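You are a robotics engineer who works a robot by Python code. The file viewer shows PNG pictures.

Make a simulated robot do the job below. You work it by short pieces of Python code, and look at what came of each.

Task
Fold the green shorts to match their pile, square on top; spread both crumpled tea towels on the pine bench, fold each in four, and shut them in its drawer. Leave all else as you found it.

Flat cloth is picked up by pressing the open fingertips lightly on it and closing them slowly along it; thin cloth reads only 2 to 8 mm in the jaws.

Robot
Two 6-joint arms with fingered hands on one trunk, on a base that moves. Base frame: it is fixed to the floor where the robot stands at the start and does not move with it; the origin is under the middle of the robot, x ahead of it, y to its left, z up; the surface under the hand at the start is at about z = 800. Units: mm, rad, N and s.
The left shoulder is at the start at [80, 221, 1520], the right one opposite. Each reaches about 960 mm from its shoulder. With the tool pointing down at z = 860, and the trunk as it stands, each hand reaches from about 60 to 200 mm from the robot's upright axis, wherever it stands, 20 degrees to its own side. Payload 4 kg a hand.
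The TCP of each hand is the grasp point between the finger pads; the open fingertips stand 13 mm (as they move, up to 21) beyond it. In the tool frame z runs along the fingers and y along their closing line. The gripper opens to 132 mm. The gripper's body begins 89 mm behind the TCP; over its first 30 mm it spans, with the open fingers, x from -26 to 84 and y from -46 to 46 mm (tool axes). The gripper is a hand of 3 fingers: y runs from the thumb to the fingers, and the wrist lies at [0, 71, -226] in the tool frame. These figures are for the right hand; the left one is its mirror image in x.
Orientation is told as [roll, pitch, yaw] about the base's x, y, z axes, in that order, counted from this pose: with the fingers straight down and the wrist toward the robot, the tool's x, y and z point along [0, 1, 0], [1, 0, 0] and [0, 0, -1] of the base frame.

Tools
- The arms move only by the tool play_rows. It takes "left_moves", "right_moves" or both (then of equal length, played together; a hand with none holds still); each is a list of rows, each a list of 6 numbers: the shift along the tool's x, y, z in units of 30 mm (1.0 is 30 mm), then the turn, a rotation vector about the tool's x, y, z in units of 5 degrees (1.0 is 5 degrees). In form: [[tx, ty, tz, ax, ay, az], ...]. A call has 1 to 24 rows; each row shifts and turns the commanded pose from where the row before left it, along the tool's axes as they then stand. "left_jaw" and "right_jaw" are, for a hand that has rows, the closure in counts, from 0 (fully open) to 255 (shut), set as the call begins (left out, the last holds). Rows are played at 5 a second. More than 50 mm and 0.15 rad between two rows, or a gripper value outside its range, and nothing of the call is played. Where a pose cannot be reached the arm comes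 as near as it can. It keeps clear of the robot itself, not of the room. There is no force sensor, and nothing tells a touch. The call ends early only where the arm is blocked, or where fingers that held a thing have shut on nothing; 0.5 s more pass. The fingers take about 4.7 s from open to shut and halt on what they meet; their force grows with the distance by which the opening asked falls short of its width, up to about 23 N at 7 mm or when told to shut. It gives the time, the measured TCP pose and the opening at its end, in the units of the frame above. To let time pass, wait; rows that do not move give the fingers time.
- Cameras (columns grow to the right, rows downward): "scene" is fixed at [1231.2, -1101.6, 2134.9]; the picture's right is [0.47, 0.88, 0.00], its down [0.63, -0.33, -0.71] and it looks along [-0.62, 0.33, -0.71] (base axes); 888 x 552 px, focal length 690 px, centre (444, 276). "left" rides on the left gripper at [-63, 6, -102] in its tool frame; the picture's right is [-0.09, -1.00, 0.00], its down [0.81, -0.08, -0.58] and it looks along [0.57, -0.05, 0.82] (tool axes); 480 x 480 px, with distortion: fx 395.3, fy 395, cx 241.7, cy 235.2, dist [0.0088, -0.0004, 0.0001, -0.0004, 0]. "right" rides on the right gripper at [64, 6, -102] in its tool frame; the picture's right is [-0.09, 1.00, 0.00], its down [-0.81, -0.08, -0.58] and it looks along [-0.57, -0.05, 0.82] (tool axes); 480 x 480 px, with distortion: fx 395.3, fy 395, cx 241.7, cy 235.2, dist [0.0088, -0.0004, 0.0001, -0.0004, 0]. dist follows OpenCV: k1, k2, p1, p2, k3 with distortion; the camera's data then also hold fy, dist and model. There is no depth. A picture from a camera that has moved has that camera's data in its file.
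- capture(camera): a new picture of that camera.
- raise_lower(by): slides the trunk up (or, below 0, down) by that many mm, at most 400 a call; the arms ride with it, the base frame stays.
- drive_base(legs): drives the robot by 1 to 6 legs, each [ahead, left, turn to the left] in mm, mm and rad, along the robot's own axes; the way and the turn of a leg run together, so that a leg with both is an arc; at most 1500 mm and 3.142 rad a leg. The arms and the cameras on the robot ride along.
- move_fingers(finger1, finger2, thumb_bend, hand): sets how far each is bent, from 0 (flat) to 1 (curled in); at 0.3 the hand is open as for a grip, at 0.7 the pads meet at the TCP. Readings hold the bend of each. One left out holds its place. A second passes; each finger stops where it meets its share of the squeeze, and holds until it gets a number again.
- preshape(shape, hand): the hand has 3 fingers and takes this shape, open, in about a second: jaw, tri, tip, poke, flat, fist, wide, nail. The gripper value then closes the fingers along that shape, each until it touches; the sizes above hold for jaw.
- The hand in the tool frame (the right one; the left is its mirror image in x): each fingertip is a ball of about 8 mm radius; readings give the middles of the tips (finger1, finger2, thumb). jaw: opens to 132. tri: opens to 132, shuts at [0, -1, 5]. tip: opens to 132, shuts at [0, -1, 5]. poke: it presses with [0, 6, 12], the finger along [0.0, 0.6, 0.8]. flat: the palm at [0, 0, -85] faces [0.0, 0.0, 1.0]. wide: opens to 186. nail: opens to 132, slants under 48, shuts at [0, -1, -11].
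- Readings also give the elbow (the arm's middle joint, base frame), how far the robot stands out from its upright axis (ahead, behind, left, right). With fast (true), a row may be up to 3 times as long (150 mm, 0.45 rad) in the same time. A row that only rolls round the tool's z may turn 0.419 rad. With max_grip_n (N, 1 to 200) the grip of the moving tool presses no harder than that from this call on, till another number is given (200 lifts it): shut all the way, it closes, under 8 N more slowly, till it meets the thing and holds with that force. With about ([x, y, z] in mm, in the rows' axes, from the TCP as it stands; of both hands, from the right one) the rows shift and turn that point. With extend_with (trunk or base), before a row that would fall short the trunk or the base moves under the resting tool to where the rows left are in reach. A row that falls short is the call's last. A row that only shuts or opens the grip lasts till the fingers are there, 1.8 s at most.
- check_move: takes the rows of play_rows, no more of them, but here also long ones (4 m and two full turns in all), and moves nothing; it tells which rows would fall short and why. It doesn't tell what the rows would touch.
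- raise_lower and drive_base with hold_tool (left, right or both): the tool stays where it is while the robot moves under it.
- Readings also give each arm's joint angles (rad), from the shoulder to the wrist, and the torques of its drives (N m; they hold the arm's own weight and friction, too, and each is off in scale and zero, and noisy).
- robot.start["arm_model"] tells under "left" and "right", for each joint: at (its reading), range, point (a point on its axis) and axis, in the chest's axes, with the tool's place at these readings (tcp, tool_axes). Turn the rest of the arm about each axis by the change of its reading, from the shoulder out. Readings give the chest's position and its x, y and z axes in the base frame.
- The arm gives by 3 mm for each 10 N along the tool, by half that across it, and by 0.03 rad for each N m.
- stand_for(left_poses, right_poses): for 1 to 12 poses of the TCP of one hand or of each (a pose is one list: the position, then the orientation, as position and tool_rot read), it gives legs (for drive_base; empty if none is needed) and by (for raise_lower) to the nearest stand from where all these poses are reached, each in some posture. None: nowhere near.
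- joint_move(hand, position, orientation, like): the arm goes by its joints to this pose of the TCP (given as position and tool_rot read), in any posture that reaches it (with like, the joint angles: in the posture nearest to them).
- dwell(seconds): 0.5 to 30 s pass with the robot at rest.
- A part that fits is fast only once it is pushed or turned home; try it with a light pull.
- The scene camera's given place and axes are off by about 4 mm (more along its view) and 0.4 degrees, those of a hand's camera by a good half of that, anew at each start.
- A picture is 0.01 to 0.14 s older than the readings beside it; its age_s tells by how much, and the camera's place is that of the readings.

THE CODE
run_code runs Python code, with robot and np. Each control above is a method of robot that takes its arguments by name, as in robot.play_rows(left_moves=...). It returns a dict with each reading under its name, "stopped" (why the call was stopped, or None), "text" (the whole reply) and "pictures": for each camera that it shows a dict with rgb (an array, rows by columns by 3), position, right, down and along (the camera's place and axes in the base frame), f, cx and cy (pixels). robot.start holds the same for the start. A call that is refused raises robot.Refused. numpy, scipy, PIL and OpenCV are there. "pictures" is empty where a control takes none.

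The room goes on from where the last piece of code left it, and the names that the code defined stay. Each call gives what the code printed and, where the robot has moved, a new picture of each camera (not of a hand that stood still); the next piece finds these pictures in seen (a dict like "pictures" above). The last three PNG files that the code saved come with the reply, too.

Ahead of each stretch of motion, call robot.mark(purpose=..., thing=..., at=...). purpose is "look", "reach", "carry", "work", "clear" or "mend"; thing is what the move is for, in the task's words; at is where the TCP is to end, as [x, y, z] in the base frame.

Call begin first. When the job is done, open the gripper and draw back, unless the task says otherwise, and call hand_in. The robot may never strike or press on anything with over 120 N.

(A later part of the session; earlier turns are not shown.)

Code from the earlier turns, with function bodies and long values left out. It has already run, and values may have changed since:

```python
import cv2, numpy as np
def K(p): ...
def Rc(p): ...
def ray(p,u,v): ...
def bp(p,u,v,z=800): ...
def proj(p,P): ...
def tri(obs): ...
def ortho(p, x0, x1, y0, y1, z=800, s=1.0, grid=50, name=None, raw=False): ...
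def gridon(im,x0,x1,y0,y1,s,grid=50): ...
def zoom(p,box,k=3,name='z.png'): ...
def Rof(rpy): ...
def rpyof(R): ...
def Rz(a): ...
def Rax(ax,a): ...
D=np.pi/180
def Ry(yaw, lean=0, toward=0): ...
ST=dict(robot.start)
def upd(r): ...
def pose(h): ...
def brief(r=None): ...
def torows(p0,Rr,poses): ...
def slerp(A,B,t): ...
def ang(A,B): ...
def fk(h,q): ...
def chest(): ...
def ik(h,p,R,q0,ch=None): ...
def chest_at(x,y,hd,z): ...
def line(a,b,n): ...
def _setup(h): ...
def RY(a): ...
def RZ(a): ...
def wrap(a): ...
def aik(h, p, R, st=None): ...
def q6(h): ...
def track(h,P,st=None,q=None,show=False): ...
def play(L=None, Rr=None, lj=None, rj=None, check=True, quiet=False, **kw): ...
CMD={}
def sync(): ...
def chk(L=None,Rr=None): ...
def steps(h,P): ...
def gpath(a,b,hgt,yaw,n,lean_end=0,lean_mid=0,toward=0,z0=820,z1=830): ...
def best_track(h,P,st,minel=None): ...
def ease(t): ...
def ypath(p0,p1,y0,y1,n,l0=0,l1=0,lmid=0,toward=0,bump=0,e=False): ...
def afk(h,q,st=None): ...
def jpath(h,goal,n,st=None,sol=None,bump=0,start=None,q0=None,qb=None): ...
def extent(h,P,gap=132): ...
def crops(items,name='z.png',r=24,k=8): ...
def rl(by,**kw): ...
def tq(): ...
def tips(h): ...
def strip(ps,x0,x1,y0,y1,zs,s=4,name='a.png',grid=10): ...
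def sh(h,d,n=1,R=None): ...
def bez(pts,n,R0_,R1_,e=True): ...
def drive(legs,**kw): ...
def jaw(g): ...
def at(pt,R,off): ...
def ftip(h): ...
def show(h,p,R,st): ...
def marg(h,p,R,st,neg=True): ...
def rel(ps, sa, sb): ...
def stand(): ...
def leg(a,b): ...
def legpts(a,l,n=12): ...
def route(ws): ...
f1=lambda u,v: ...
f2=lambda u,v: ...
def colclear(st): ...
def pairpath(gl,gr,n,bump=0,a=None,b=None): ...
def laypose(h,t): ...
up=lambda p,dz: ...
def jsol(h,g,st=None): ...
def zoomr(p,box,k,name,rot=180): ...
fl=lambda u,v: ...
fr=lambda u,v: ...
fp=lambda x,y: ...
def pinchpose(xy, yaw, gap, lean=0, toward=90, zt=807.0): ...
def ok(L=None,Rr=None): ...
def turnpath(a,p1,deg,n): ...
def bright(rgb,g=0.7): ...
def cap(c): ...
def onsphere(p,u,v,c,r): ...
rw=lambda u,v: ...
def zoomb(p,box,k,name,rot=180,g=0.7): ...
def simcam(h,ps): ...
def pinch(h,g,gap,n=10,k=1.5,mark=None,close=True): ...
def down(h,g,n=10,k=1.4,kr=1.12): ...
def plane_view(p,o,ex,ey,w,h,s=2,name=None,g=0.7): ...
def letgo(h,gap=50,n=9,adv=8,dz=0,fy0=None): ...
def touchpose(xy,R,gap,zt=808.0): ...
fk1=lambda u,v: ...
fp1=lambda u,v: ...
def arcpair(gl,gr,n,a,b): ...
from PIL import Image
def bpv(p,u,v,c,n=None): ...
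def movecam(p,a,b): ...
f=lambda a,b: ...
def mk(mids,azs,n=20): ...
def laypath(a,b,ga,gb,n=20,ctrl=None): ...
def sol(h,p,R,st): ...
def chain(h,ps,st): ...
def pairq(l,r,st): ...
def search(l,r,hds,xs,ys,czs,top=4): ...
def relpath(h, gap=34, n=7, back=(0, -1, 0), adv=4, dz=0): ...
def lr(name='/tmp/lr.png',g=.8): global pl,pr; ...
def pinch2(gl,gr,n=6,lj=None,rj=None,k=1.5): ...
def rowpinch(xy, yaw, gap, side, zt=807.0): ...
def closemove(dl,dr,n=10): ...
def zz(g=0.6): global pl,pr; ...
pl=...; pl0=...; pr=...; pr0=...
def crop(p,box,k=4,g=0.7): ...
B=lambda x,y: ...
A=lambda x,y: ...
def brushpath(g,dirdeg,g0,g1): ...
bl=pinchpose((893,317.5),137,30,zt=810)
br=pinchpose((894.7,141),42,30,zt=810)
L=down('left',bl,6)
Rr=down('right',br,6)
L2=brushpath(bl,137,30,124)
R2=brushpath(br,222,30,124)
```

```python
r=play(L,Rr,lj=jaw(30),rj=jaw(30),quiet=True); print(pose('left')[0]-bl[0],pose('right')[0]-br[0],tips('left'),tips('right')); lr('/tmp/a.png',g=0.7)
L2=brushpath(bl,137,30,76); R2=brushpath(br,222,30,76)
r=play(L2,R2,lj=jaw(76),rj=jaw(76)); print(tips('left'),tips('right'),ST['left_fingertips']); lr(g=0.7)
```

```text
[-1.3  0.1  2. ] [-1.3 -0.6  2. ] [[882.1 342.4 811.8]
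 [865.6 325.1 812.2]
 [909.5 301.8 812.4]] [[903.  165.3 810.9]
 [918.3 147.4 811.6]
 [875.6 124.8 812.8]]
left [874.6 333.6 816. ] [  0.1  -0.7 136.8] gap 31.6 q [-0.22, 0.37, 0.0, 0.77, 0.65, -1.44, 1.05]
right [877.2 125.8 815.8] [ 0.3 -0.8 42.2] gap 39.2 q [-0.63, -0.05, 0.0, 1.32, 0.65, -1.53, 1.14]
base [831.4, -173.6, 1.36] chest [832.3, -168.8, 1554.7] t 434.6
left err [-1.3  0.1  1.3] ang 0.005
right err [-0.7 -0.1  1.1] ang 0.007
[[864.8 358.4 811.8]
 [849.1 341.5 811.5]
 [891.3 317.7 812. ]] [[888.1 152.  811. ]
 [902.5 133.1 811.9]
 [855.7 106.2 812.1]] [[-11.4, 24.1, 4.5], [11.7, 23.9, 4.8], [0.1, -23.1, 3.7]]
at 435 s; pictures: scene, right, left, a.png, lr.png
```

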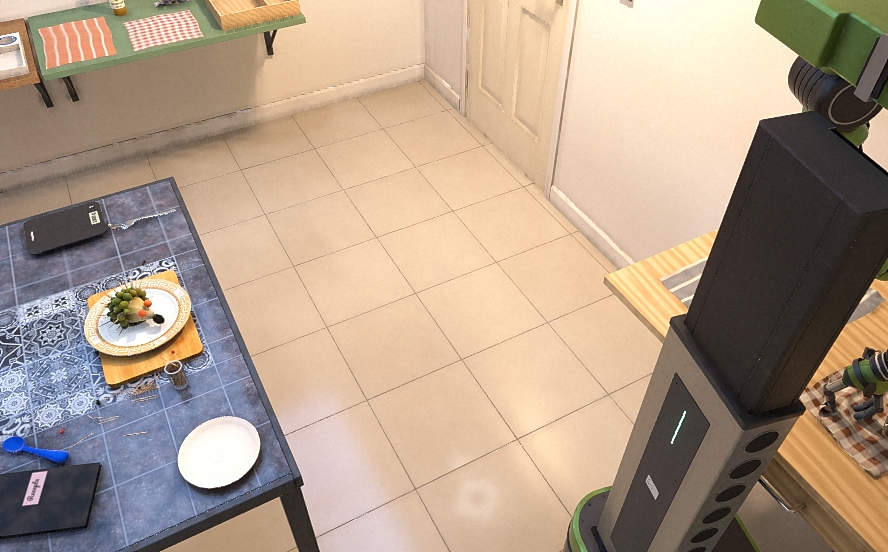

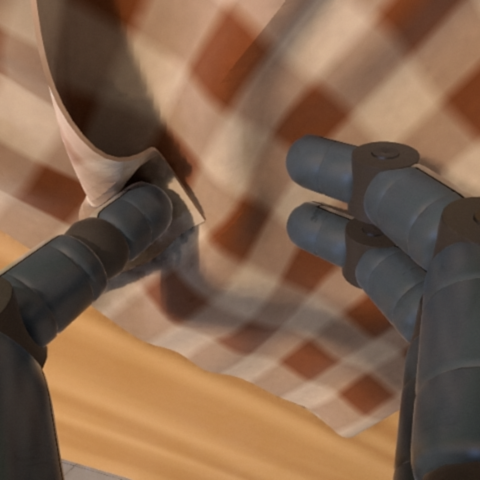

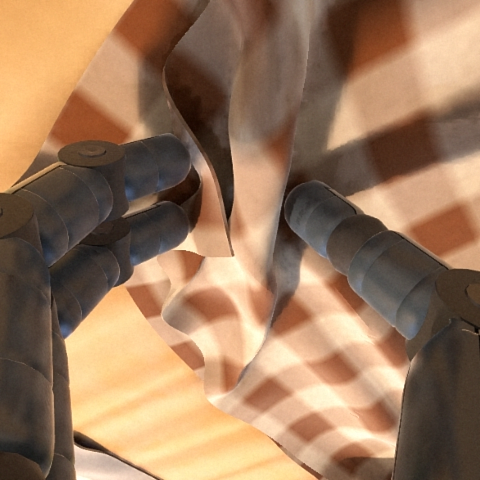

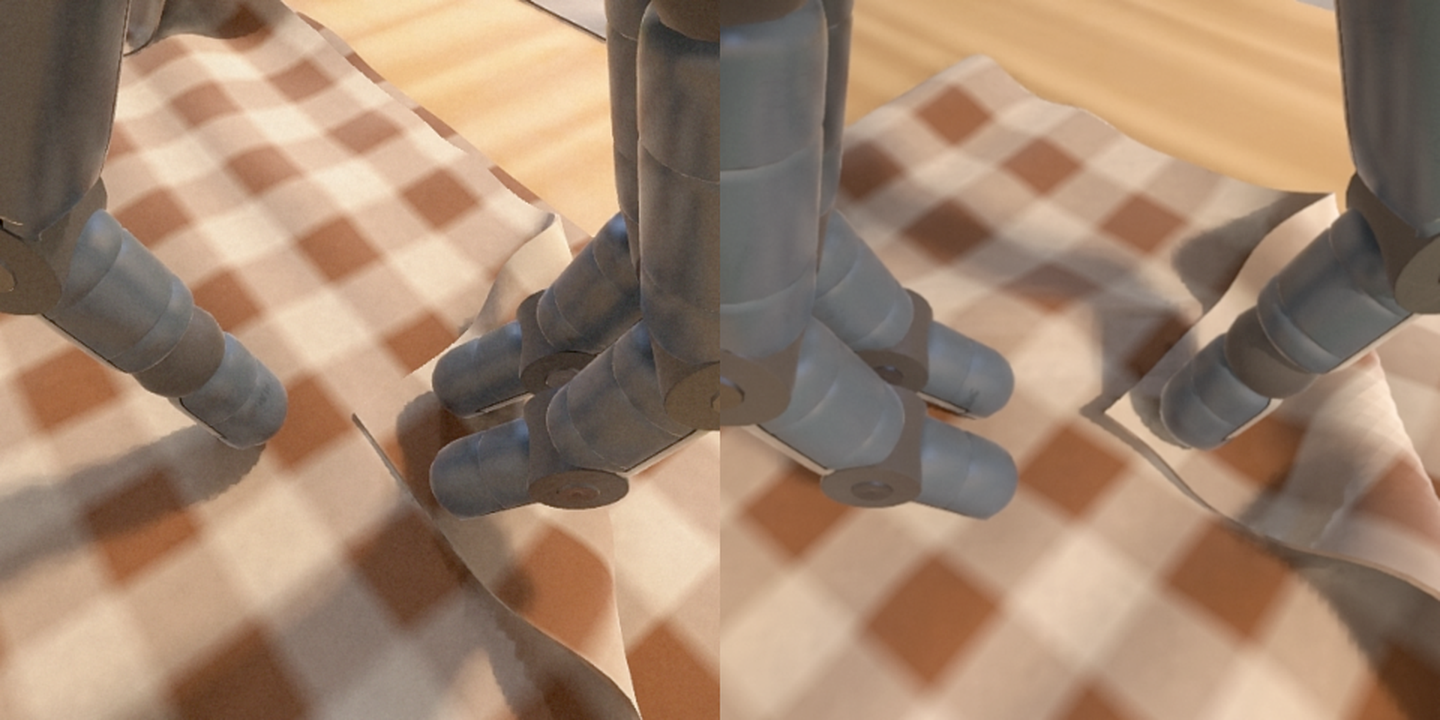

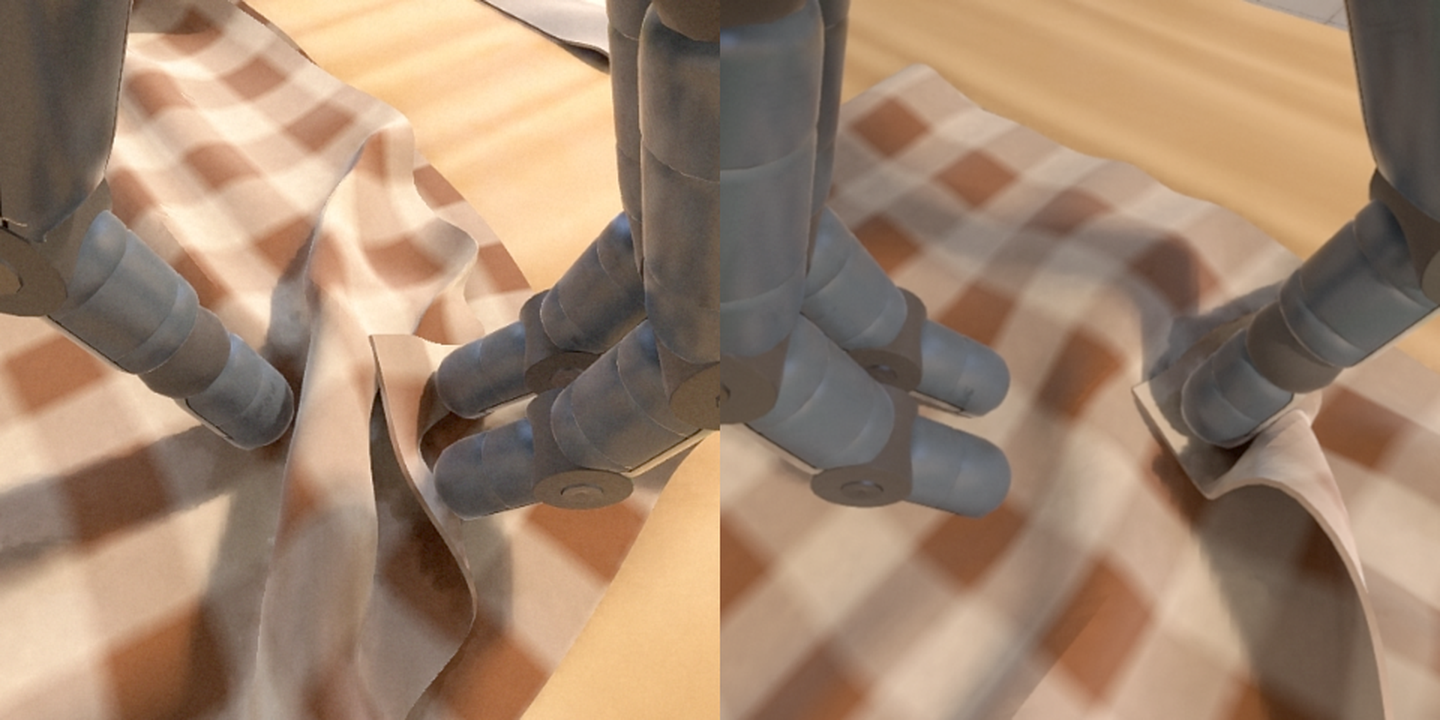

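```python
A=ortho(dict(pl,rgb=bright(pl['rgb'],.8)),740,940,200,440,803,3.5,grid=20); B=ortho(dict(pr,rgb=bright(pr['rgb'],.7)),800,1060,0,240,803,3.5,grid=20)
Image.fromarray(np.hstack([A,B])).save('/tmp/o.png')
sc=cap('scene'); Image.fromarray(sc['rgb']).crop((770,330,888,500)).resize((118*6,170*6),Image.LANCZOS).save('/tmp/s.png')
```

```text
at 435 s; pictures: o.png, s.png
```

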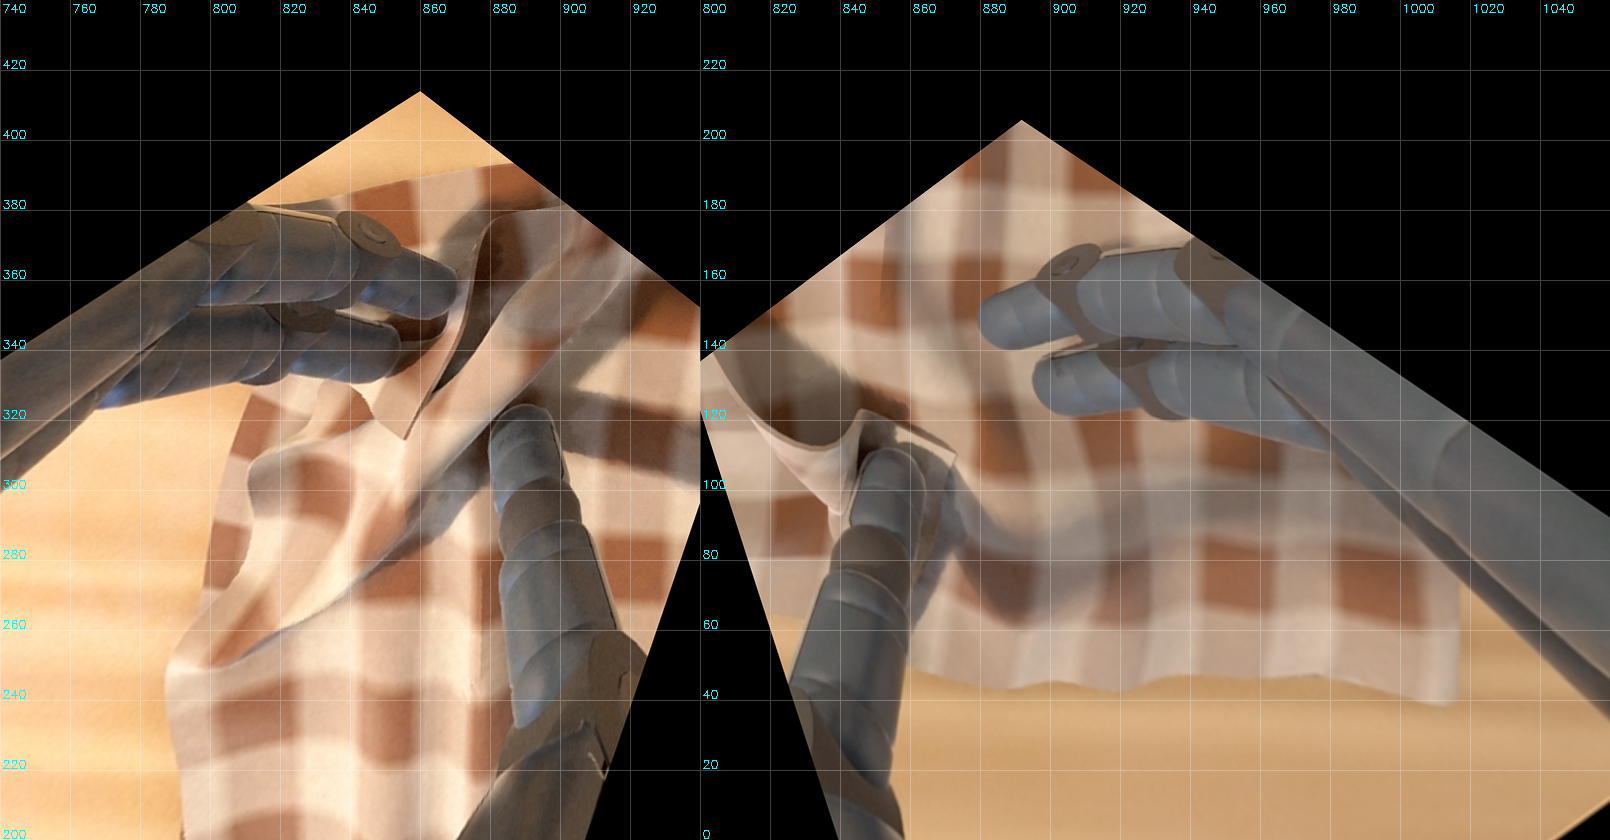

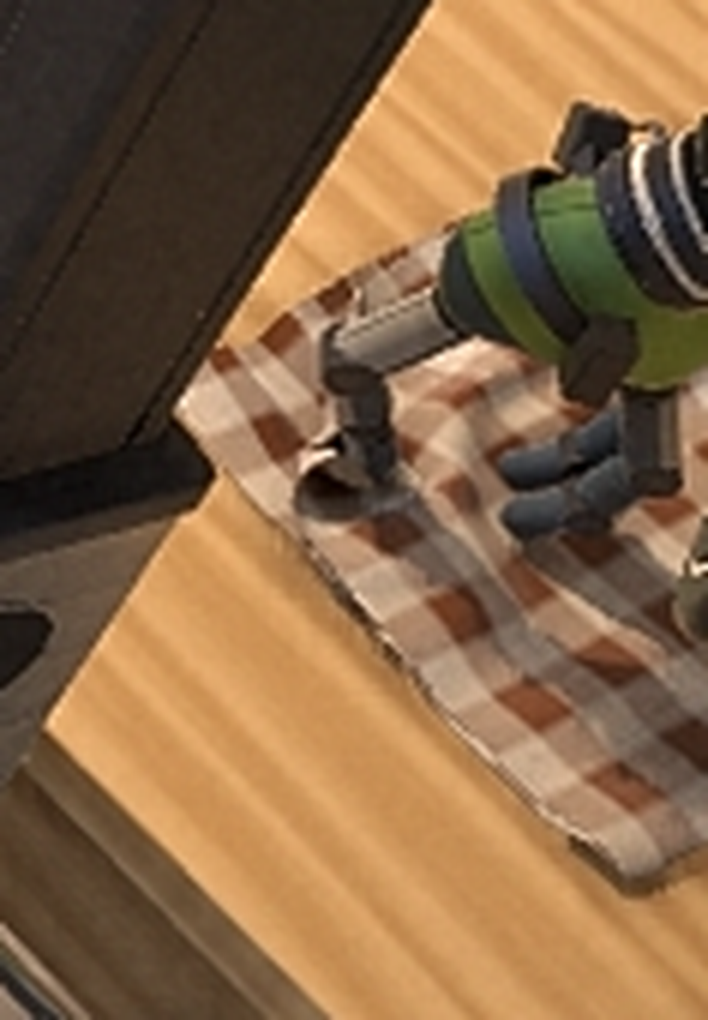

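```python
robot.mark(purpose='mend',thing='checked tea towel (unfold the corners)',at=(CMD['left'][0]+[0,0,80]).tolist())
r=play(sh('left',(10,0,85),6),sh('right',(10,5,85),6))
pl=cap('left'); pr=cap('right')
A=ortho(dict(pl,rgb=bright(pl['rgb'],.8)),740,960,160,440,805,3.2,grid=20); B=ortho(dict(pr,rgb=bright(pr['rgb'],.7)),760,1060,-10,270,805,3.2,grid=20)
Image.fromarray(np.hstack([A,B])).save('/tmp/o.png')
sc=cap('scene'); Image.fromarray(sc['rgb']).crop((770,330,888,500)).resize((118*6,170*6),Image.LANCZOS).save('/tmp/s.png')
```

```text
left [884.3 333.4 899.5] [  0.2  -0.8 136.8] gap 75.6 q [-0.24, 0.27, 0.0, 1.19, 0.65, -1.68, 1.26]
right [887.  130.6 899.7] [ 0.1 -0.9 41.9] gap 75.1 q [-0.6, -0.11, 0.0, 1.64, 0.65, -1.75, 1.28]
base [831.4, -173.6, 1.36] chest [832.3, -168.5, 1554.6] t 436.7
left err [-1.6 -0.1 -0.2] ang 0.005
right err [-0.9 -0.3  0. ] ang 0.003
at 437 s; pictures: scene, right, left, o.png, s.png
```

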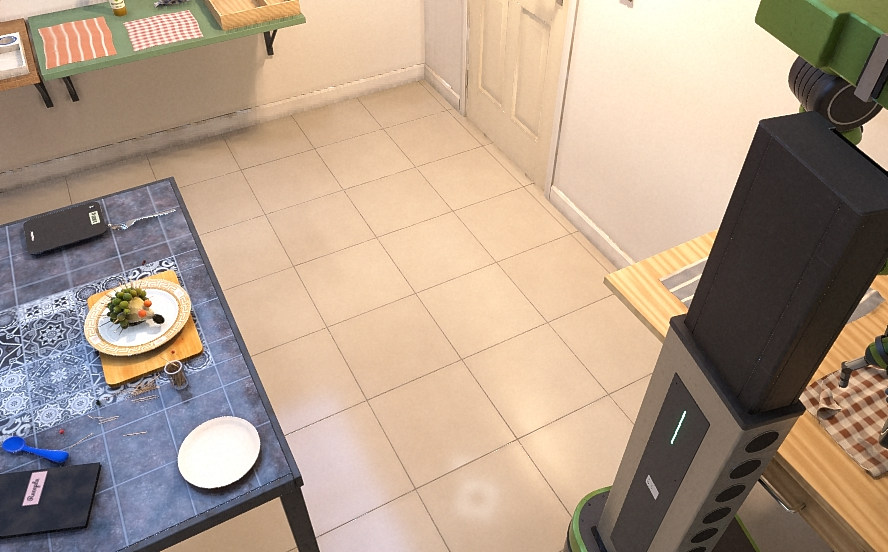

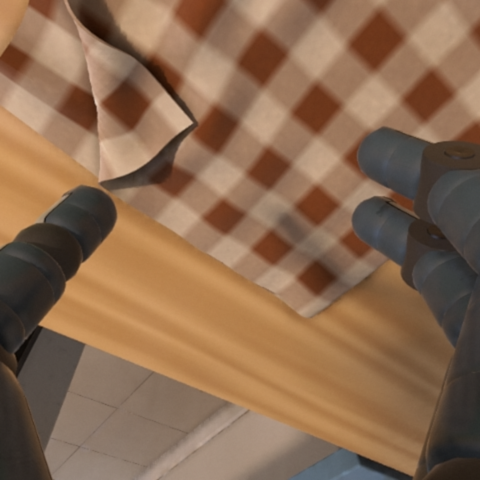

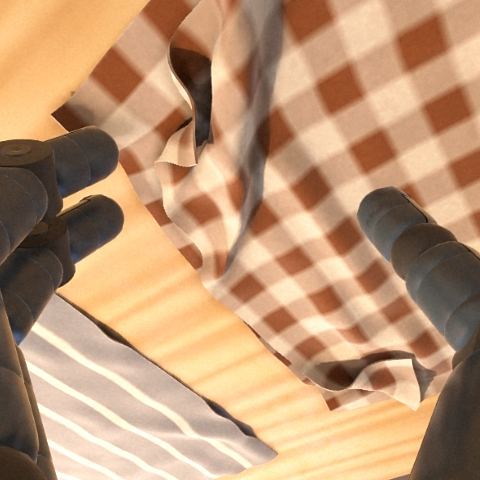

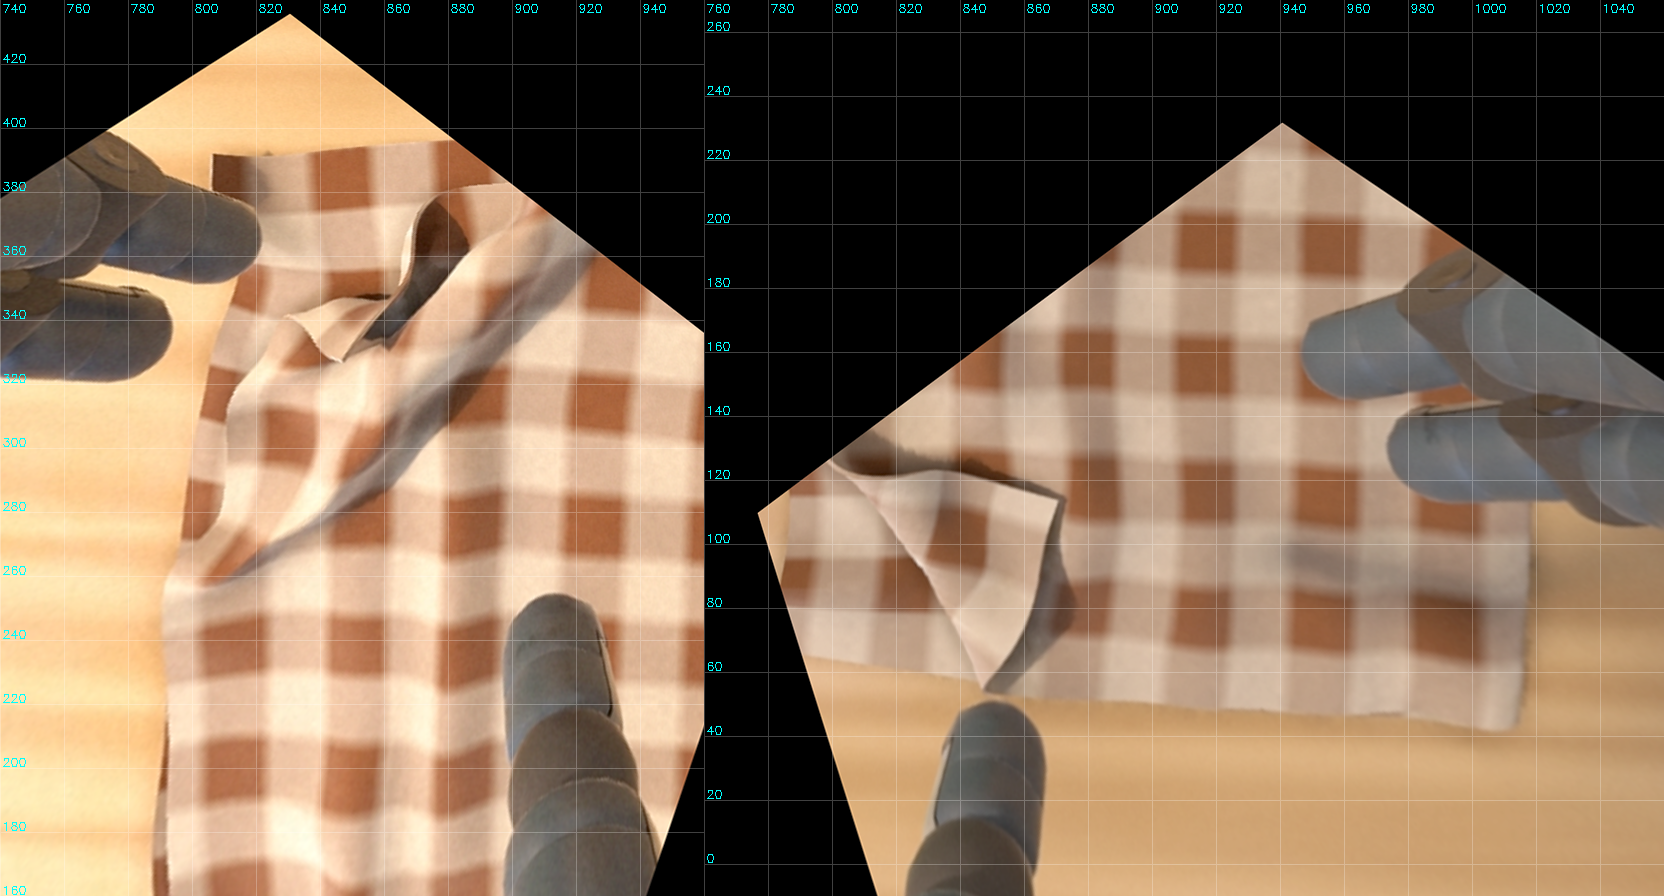

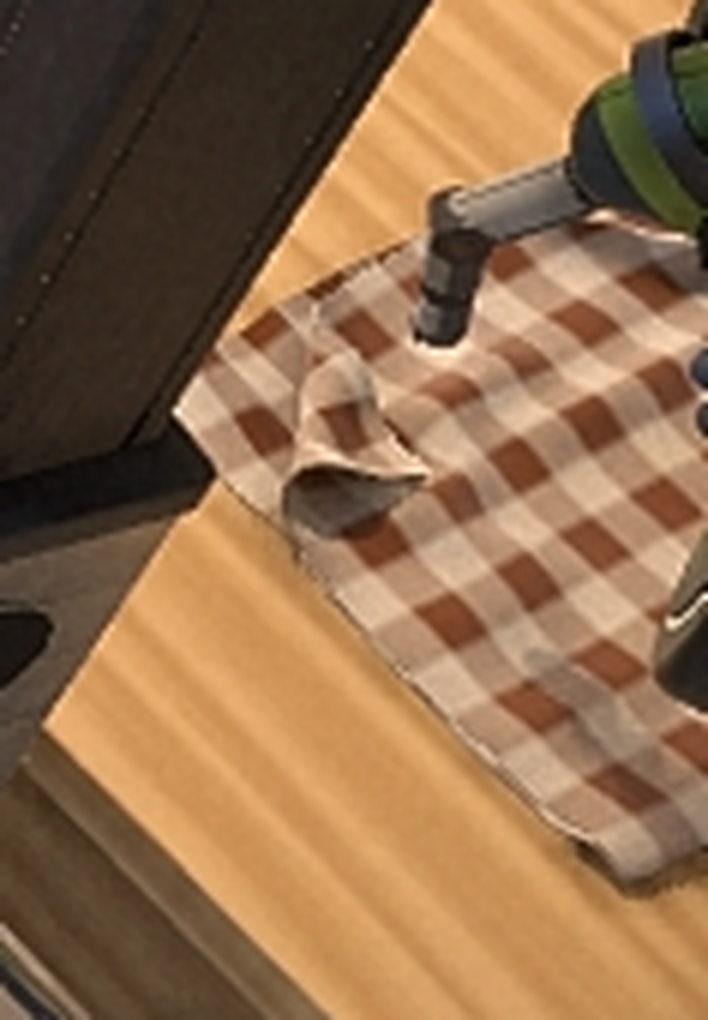

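```python
Image.fromarray(np.hstack([crop(pl,(120,10,280,230),5),crop(pl,(290,260,450,480),5)])).save('/tmp/a.png')
Image.fromarray(crop(pr,(50,0,230,210),5)).save('/tmp/b.png')
print(pl['position'],pr['position'])
for z in(805,815,825,835): print(z,bp(pr,196,122,z),proj(pl,bp(pr,196,122,z)),proj(sc,bp(pr,196,122,z)-[12,0,0])[0]*6-[770*6,330*6])
```

```text
[ 924.7  383.  1001.8] [ 847.6  181.2 1001.3]
805 [871.7 114.9 805. ] [[406.6 349.8]] [410.2 472.4]
815 [870.5 118.3 815. ] [[407.5 359.1]] [424.4 451.4]
825 [869.2 121.6 825. ] [[408.5 369.1]] [438.7 430.4]
835 [868. 125. 835.] [[409.6 379.7]] [453.1 409.1]
at 437 s; pictures: a.png, b.png
```

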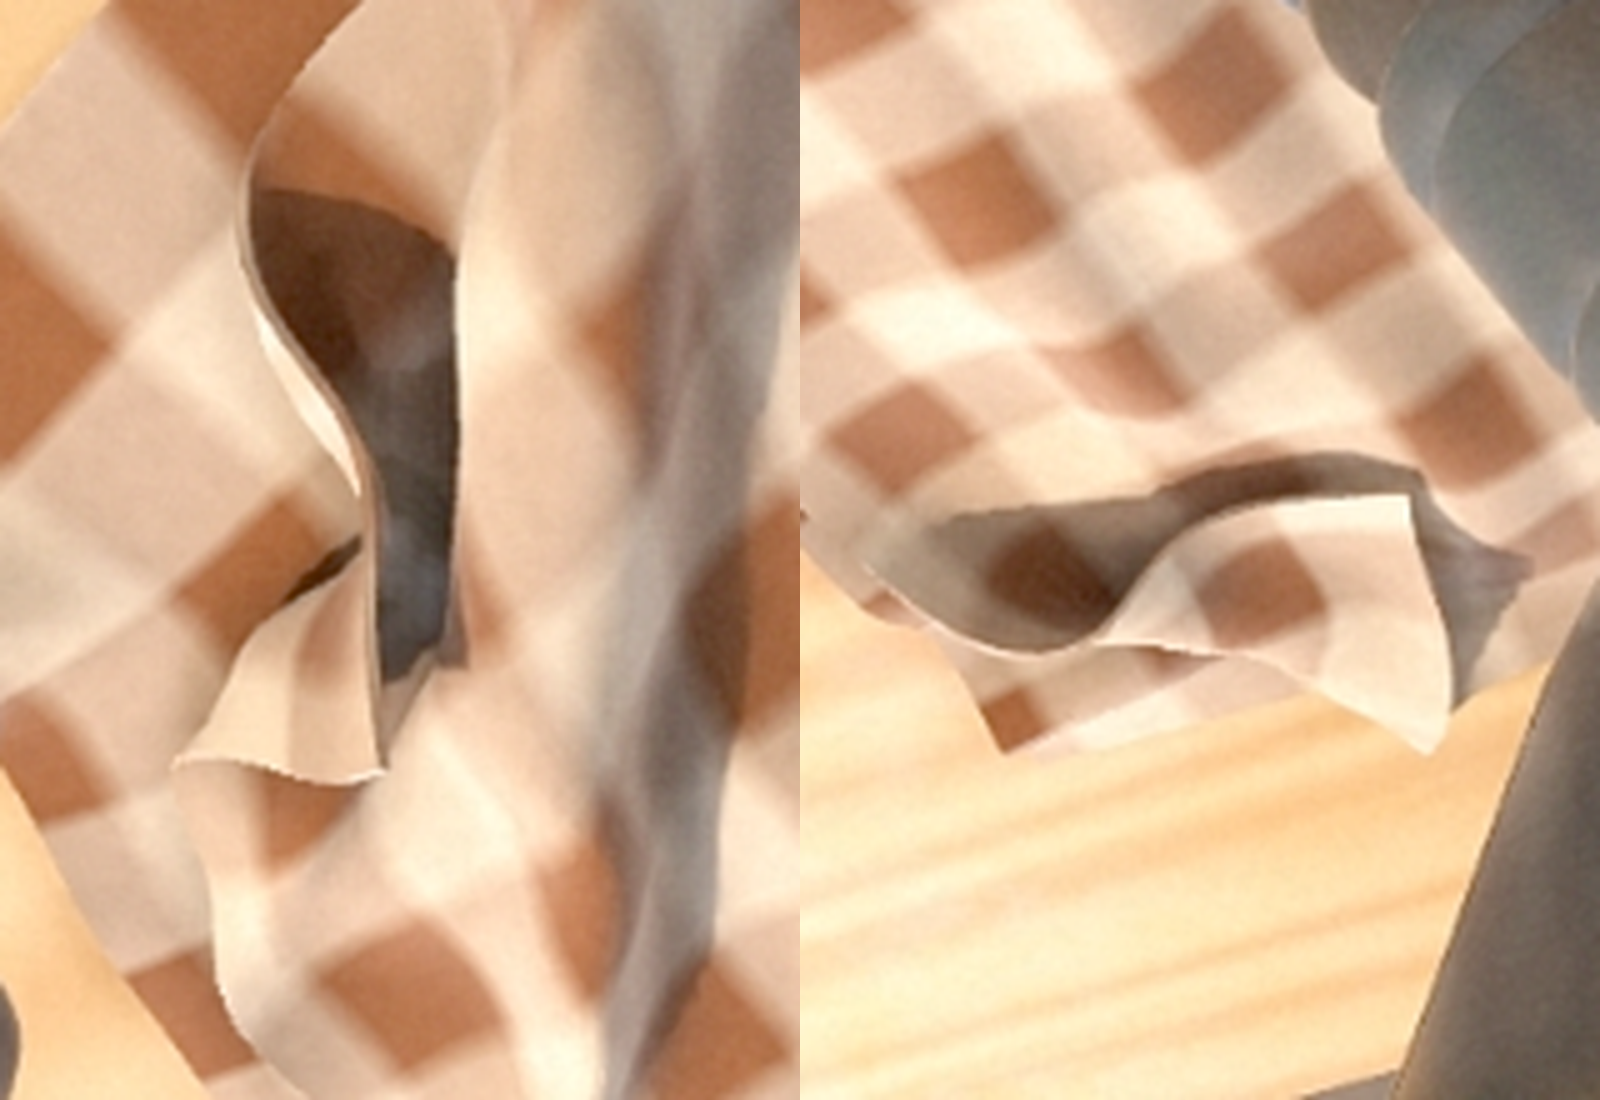

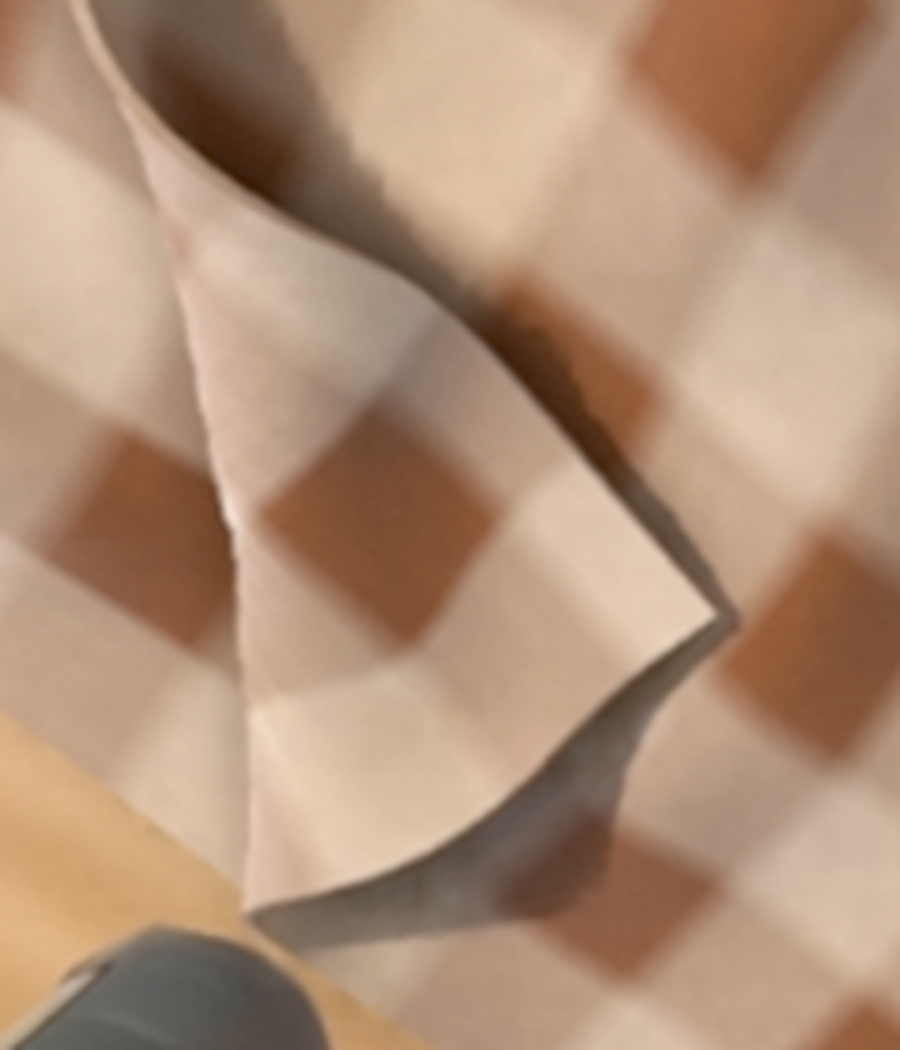

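```python
pl0=pl
Rs=Ry(38,18,218)
s0=touchpose((890,131),Rs,76,813); s1=touchpose((778,46),Rs,76,813.5)
Rr=down('right',s0,7)+[(s0[0]+(s1[0]-s0[0])*k/10,Rs) for k in range(1,11)]
Rr+=bez([s1[0],s1[0]+[-20,-15,40],s1[0]+[60,30,75]],6,Rs,Ry(38,5,218))
hl=(np.array([848,365,880.]),Ry(137))
L=sh('left',hl[0]-CMD['left'][0],6,hl[1]); L+=[L[-1]]*(len(Rr)-6)
print(track('right',Rr),steps('right',Rr),min(pairq(a,b,stand())[2] for a,b in zip(L,Rr)),extent('right',Rr,76),s0[0],s1[0])
if ok(L,Rr):
    robot.mark(purpose='work',thing='checked tea towel (unfold the corners)',at=s1[0].tolist())
    r=play(L,Rr,lj=jaw(30)); pl=cap('left'); pr=cap('right')
    Image.fromarray(crop(pl,(140,40,380,330),4)).save('/tmp/a.png')
    sc=cap('scene'); Image.fromarray(sc['rgb']).crop((770,330,888,500)).resize((118*6,170*6),Image.LANCZOS).save('/tmp/s.png')
```

```text
(np.float64(0.24797865369993066), np.float64(0.10330586731847946), array([-0.9, -0.2,  1.7,  0.8, -1.5,  1.5])) (np.float64(24.02034584337817), np.float64(0.05386036770480316)) 161.86536663200084 (array([688., -26., 803.]), array([ 965.,  217., 1126.])) [857.1 105.3 831.8] [745.1  20.3 832.3]
left [846.3 365.1 880.1] [  0.1  -0.2 136.8] gap 31.3 q [-0.13, 0.33, 0.0, 1.03, 0.63, -1.67, 1.12]
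right [803.4  50.2 907.5] [ 0.1  5.1 38. ] gap 75.3 q [-0.87, -0.19, 0.0, 1.71, 0.79, -1.54, 1.54]
base [831.4, -173.6, 1.36] chest [832.0, -168.4, 1554.6] t 441.9
left err [-1.7  0.1  0.1] ang 0.005
right err [-1.7 -0.1  0.2] ang 0.003
at 442 s; pictures: scene, right, left, a.png, s.png
```

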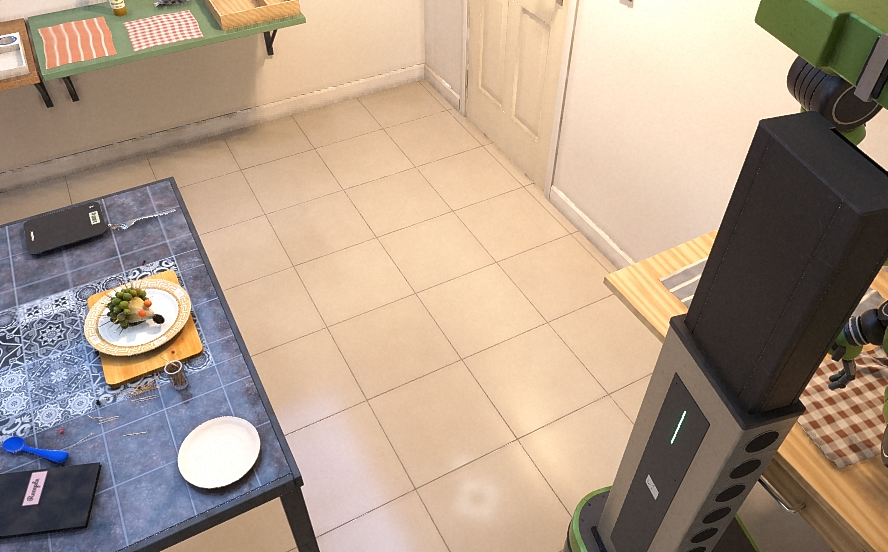

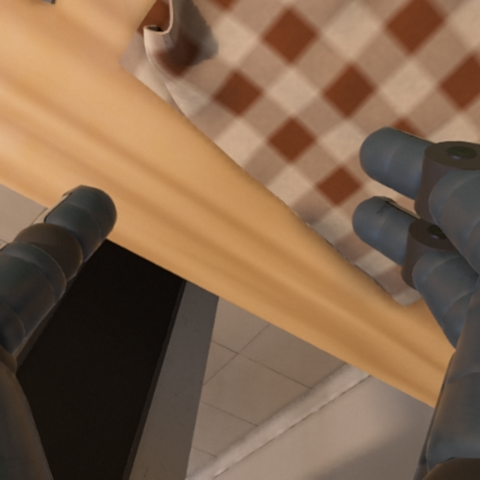

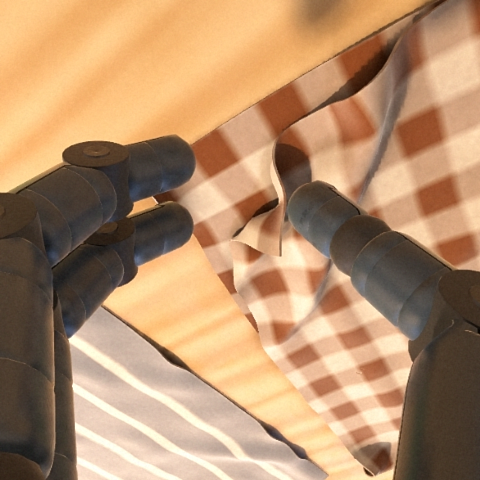

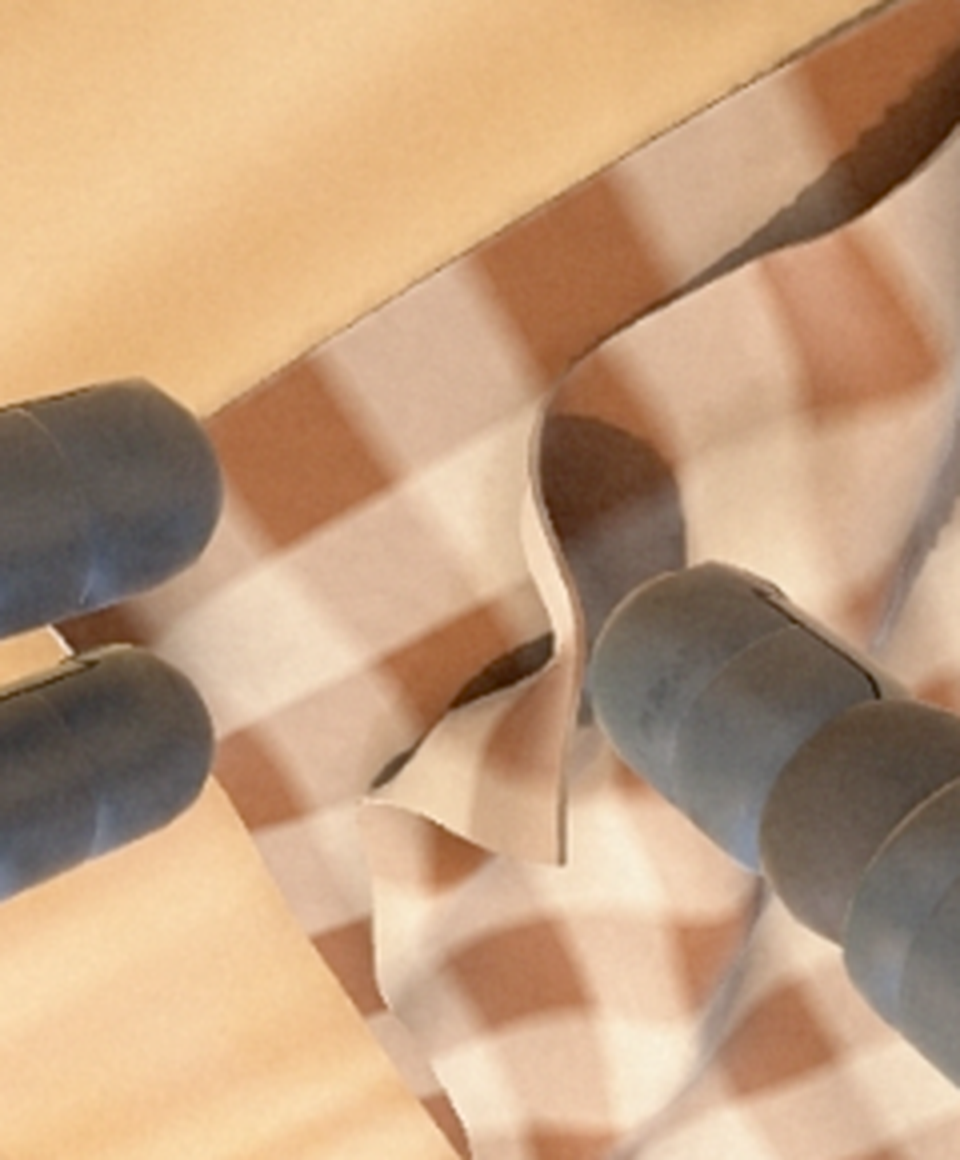

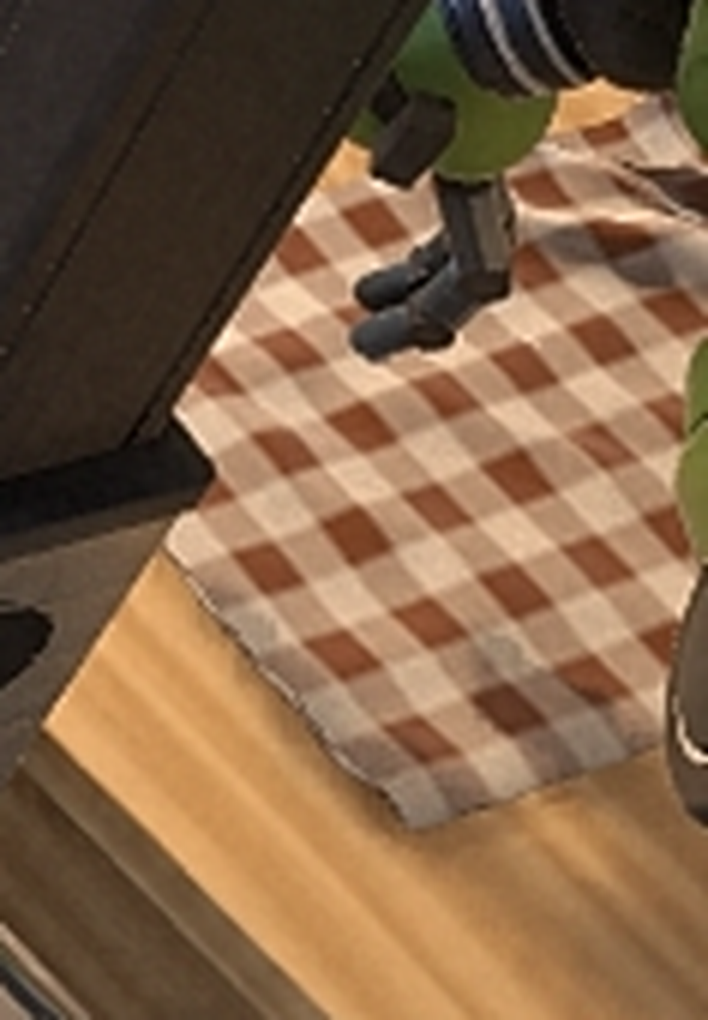

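```python
A=ortho(dict(pl,rgb=bright(pl['rgb'],.8)),680,980,100,440,805,2.6,grid=20); B=ortho(dict(pr,rgb=bright(pr['rgb'],.7)),700,1040,-100,240,805,2.6,grid=20)
Image.fromarray(np.hstack([A,B])).save('/tmp/o.png')
Image.fromarray(np.hstack([crop(pr,(100,0,260,130),6),crop(pl,(320,350,480,480),6)])).save('/tmp/a.png')
```

```text
at 442 s; pictures: o.png, a.png
```

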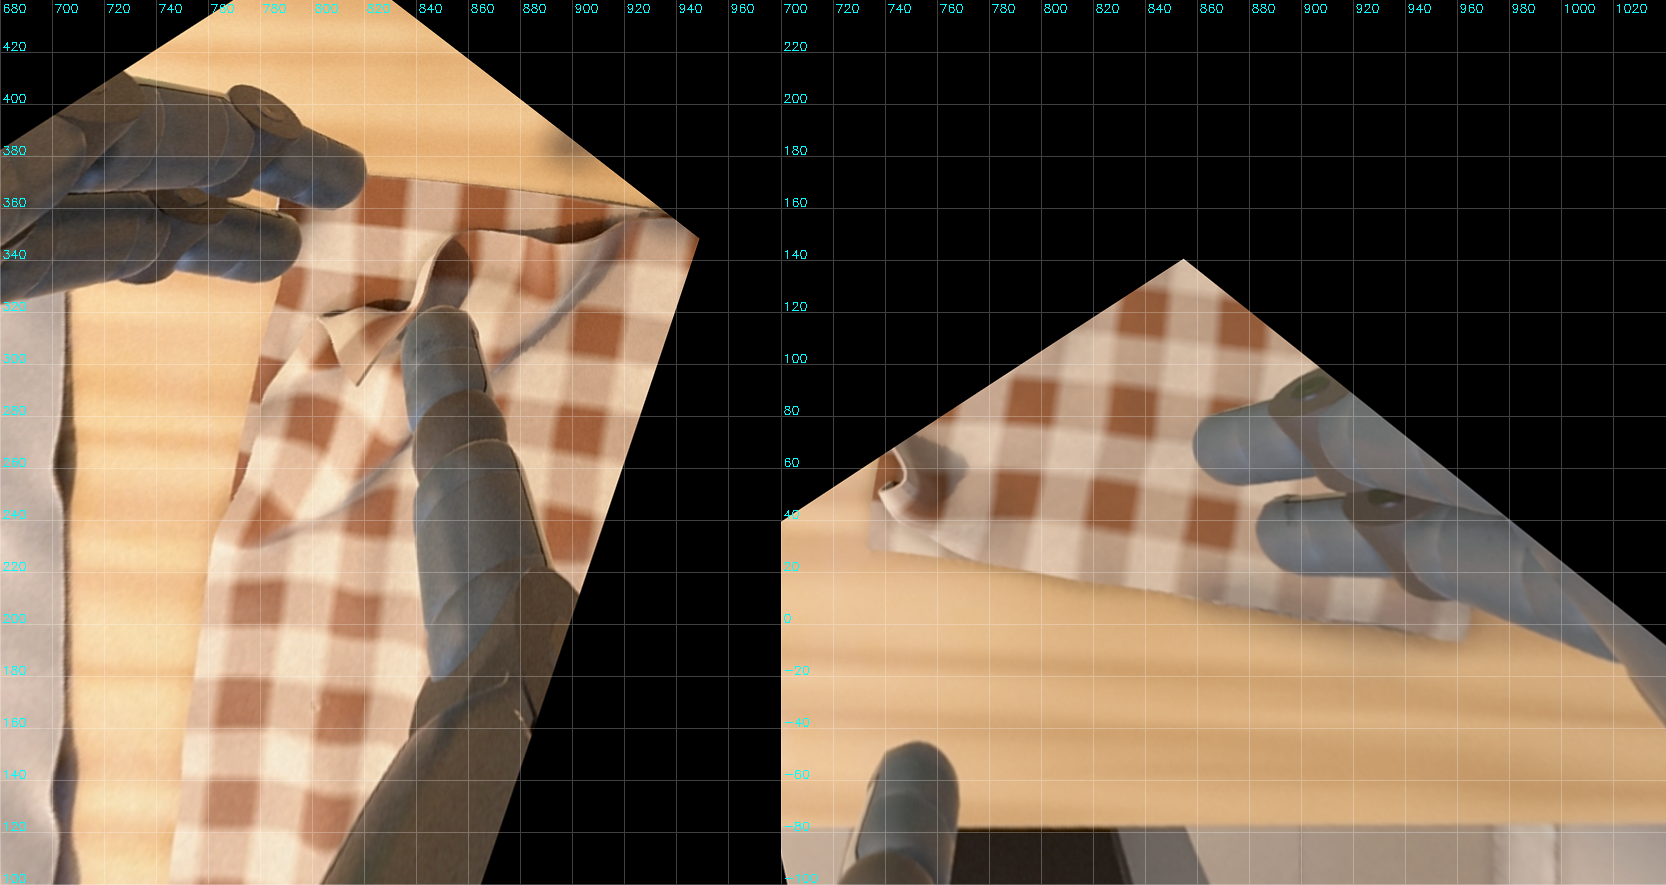

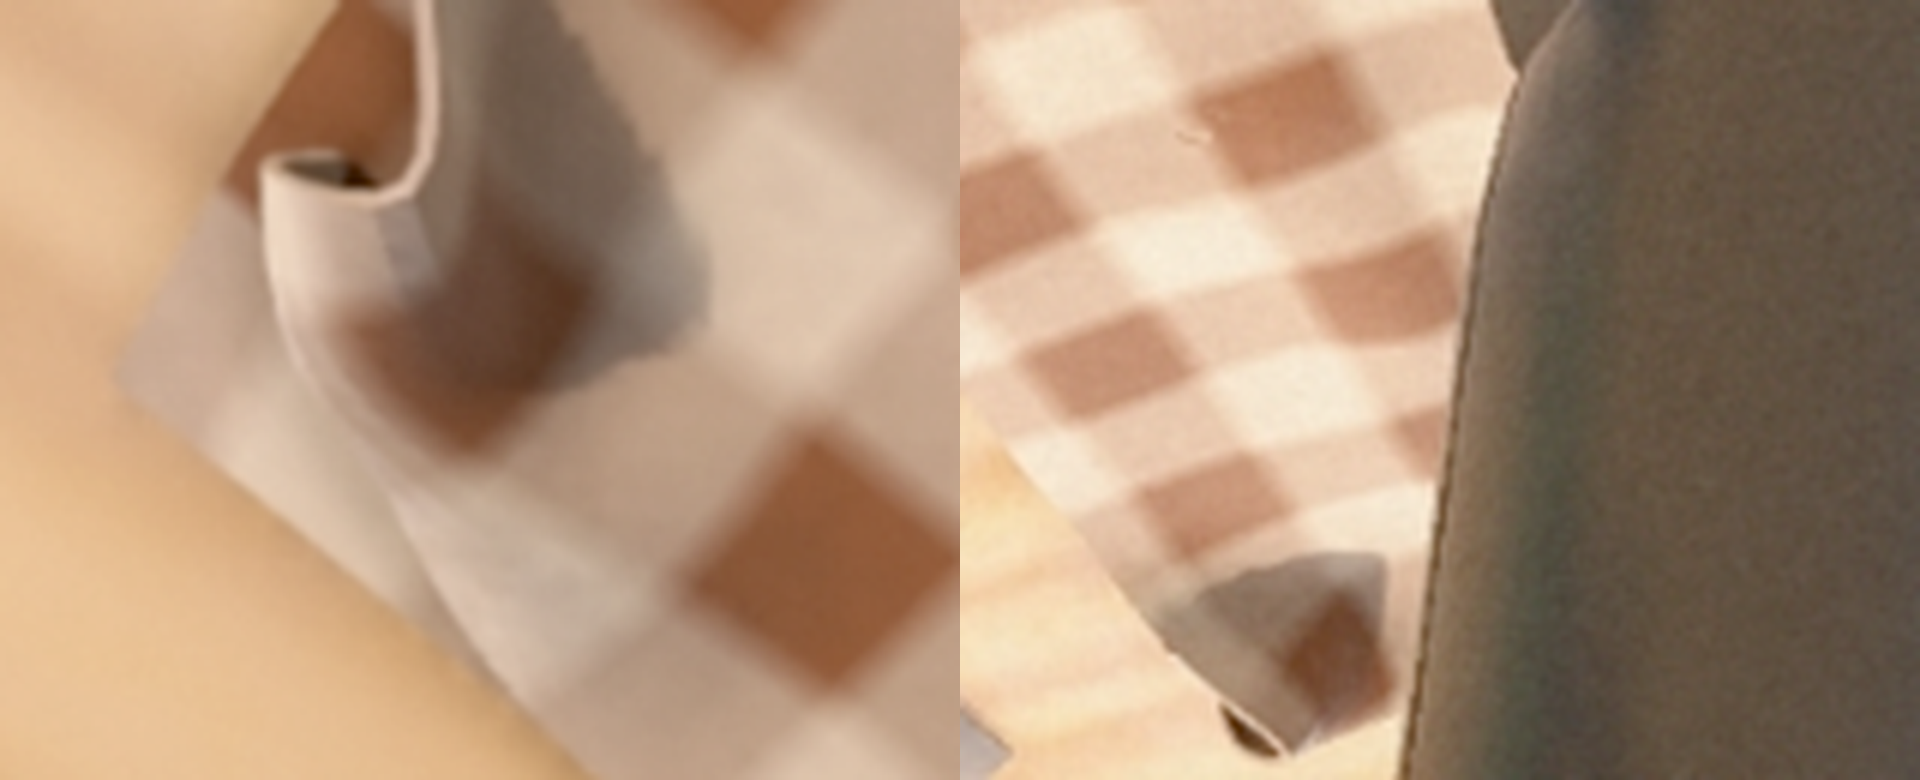

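```python
g=(np.array([836,323,833.]),Ry(127))
L=down('left',g,6)
print(track('left',L),steps('left',L))
if ok(L):
    robot.mark(purpose='mend',thing='checked tea towel (far corner)',at=g[0].tolist())
    r=play(L,quiet=True); pl=cap('left'); Image.fromarray(crop(pl,(120,40,380,330),3)).save('/tmp/a.png'); print(tips('left'))
```

```text
(np.float64(0.3324847257388881), np.float64(0.042084141992252744), array([-0.2,  0.3,  0.9,  0.6, -1.6,  0.9])) (np.float64(17.846112643191965), np.float64(0.03257947937056085))
[[831.6 348.1 828. ]
 [811.3 334.8 828.4]
 [849.  304.2 829.6]]
at 443 s; pictures: scene, left, a.png
```

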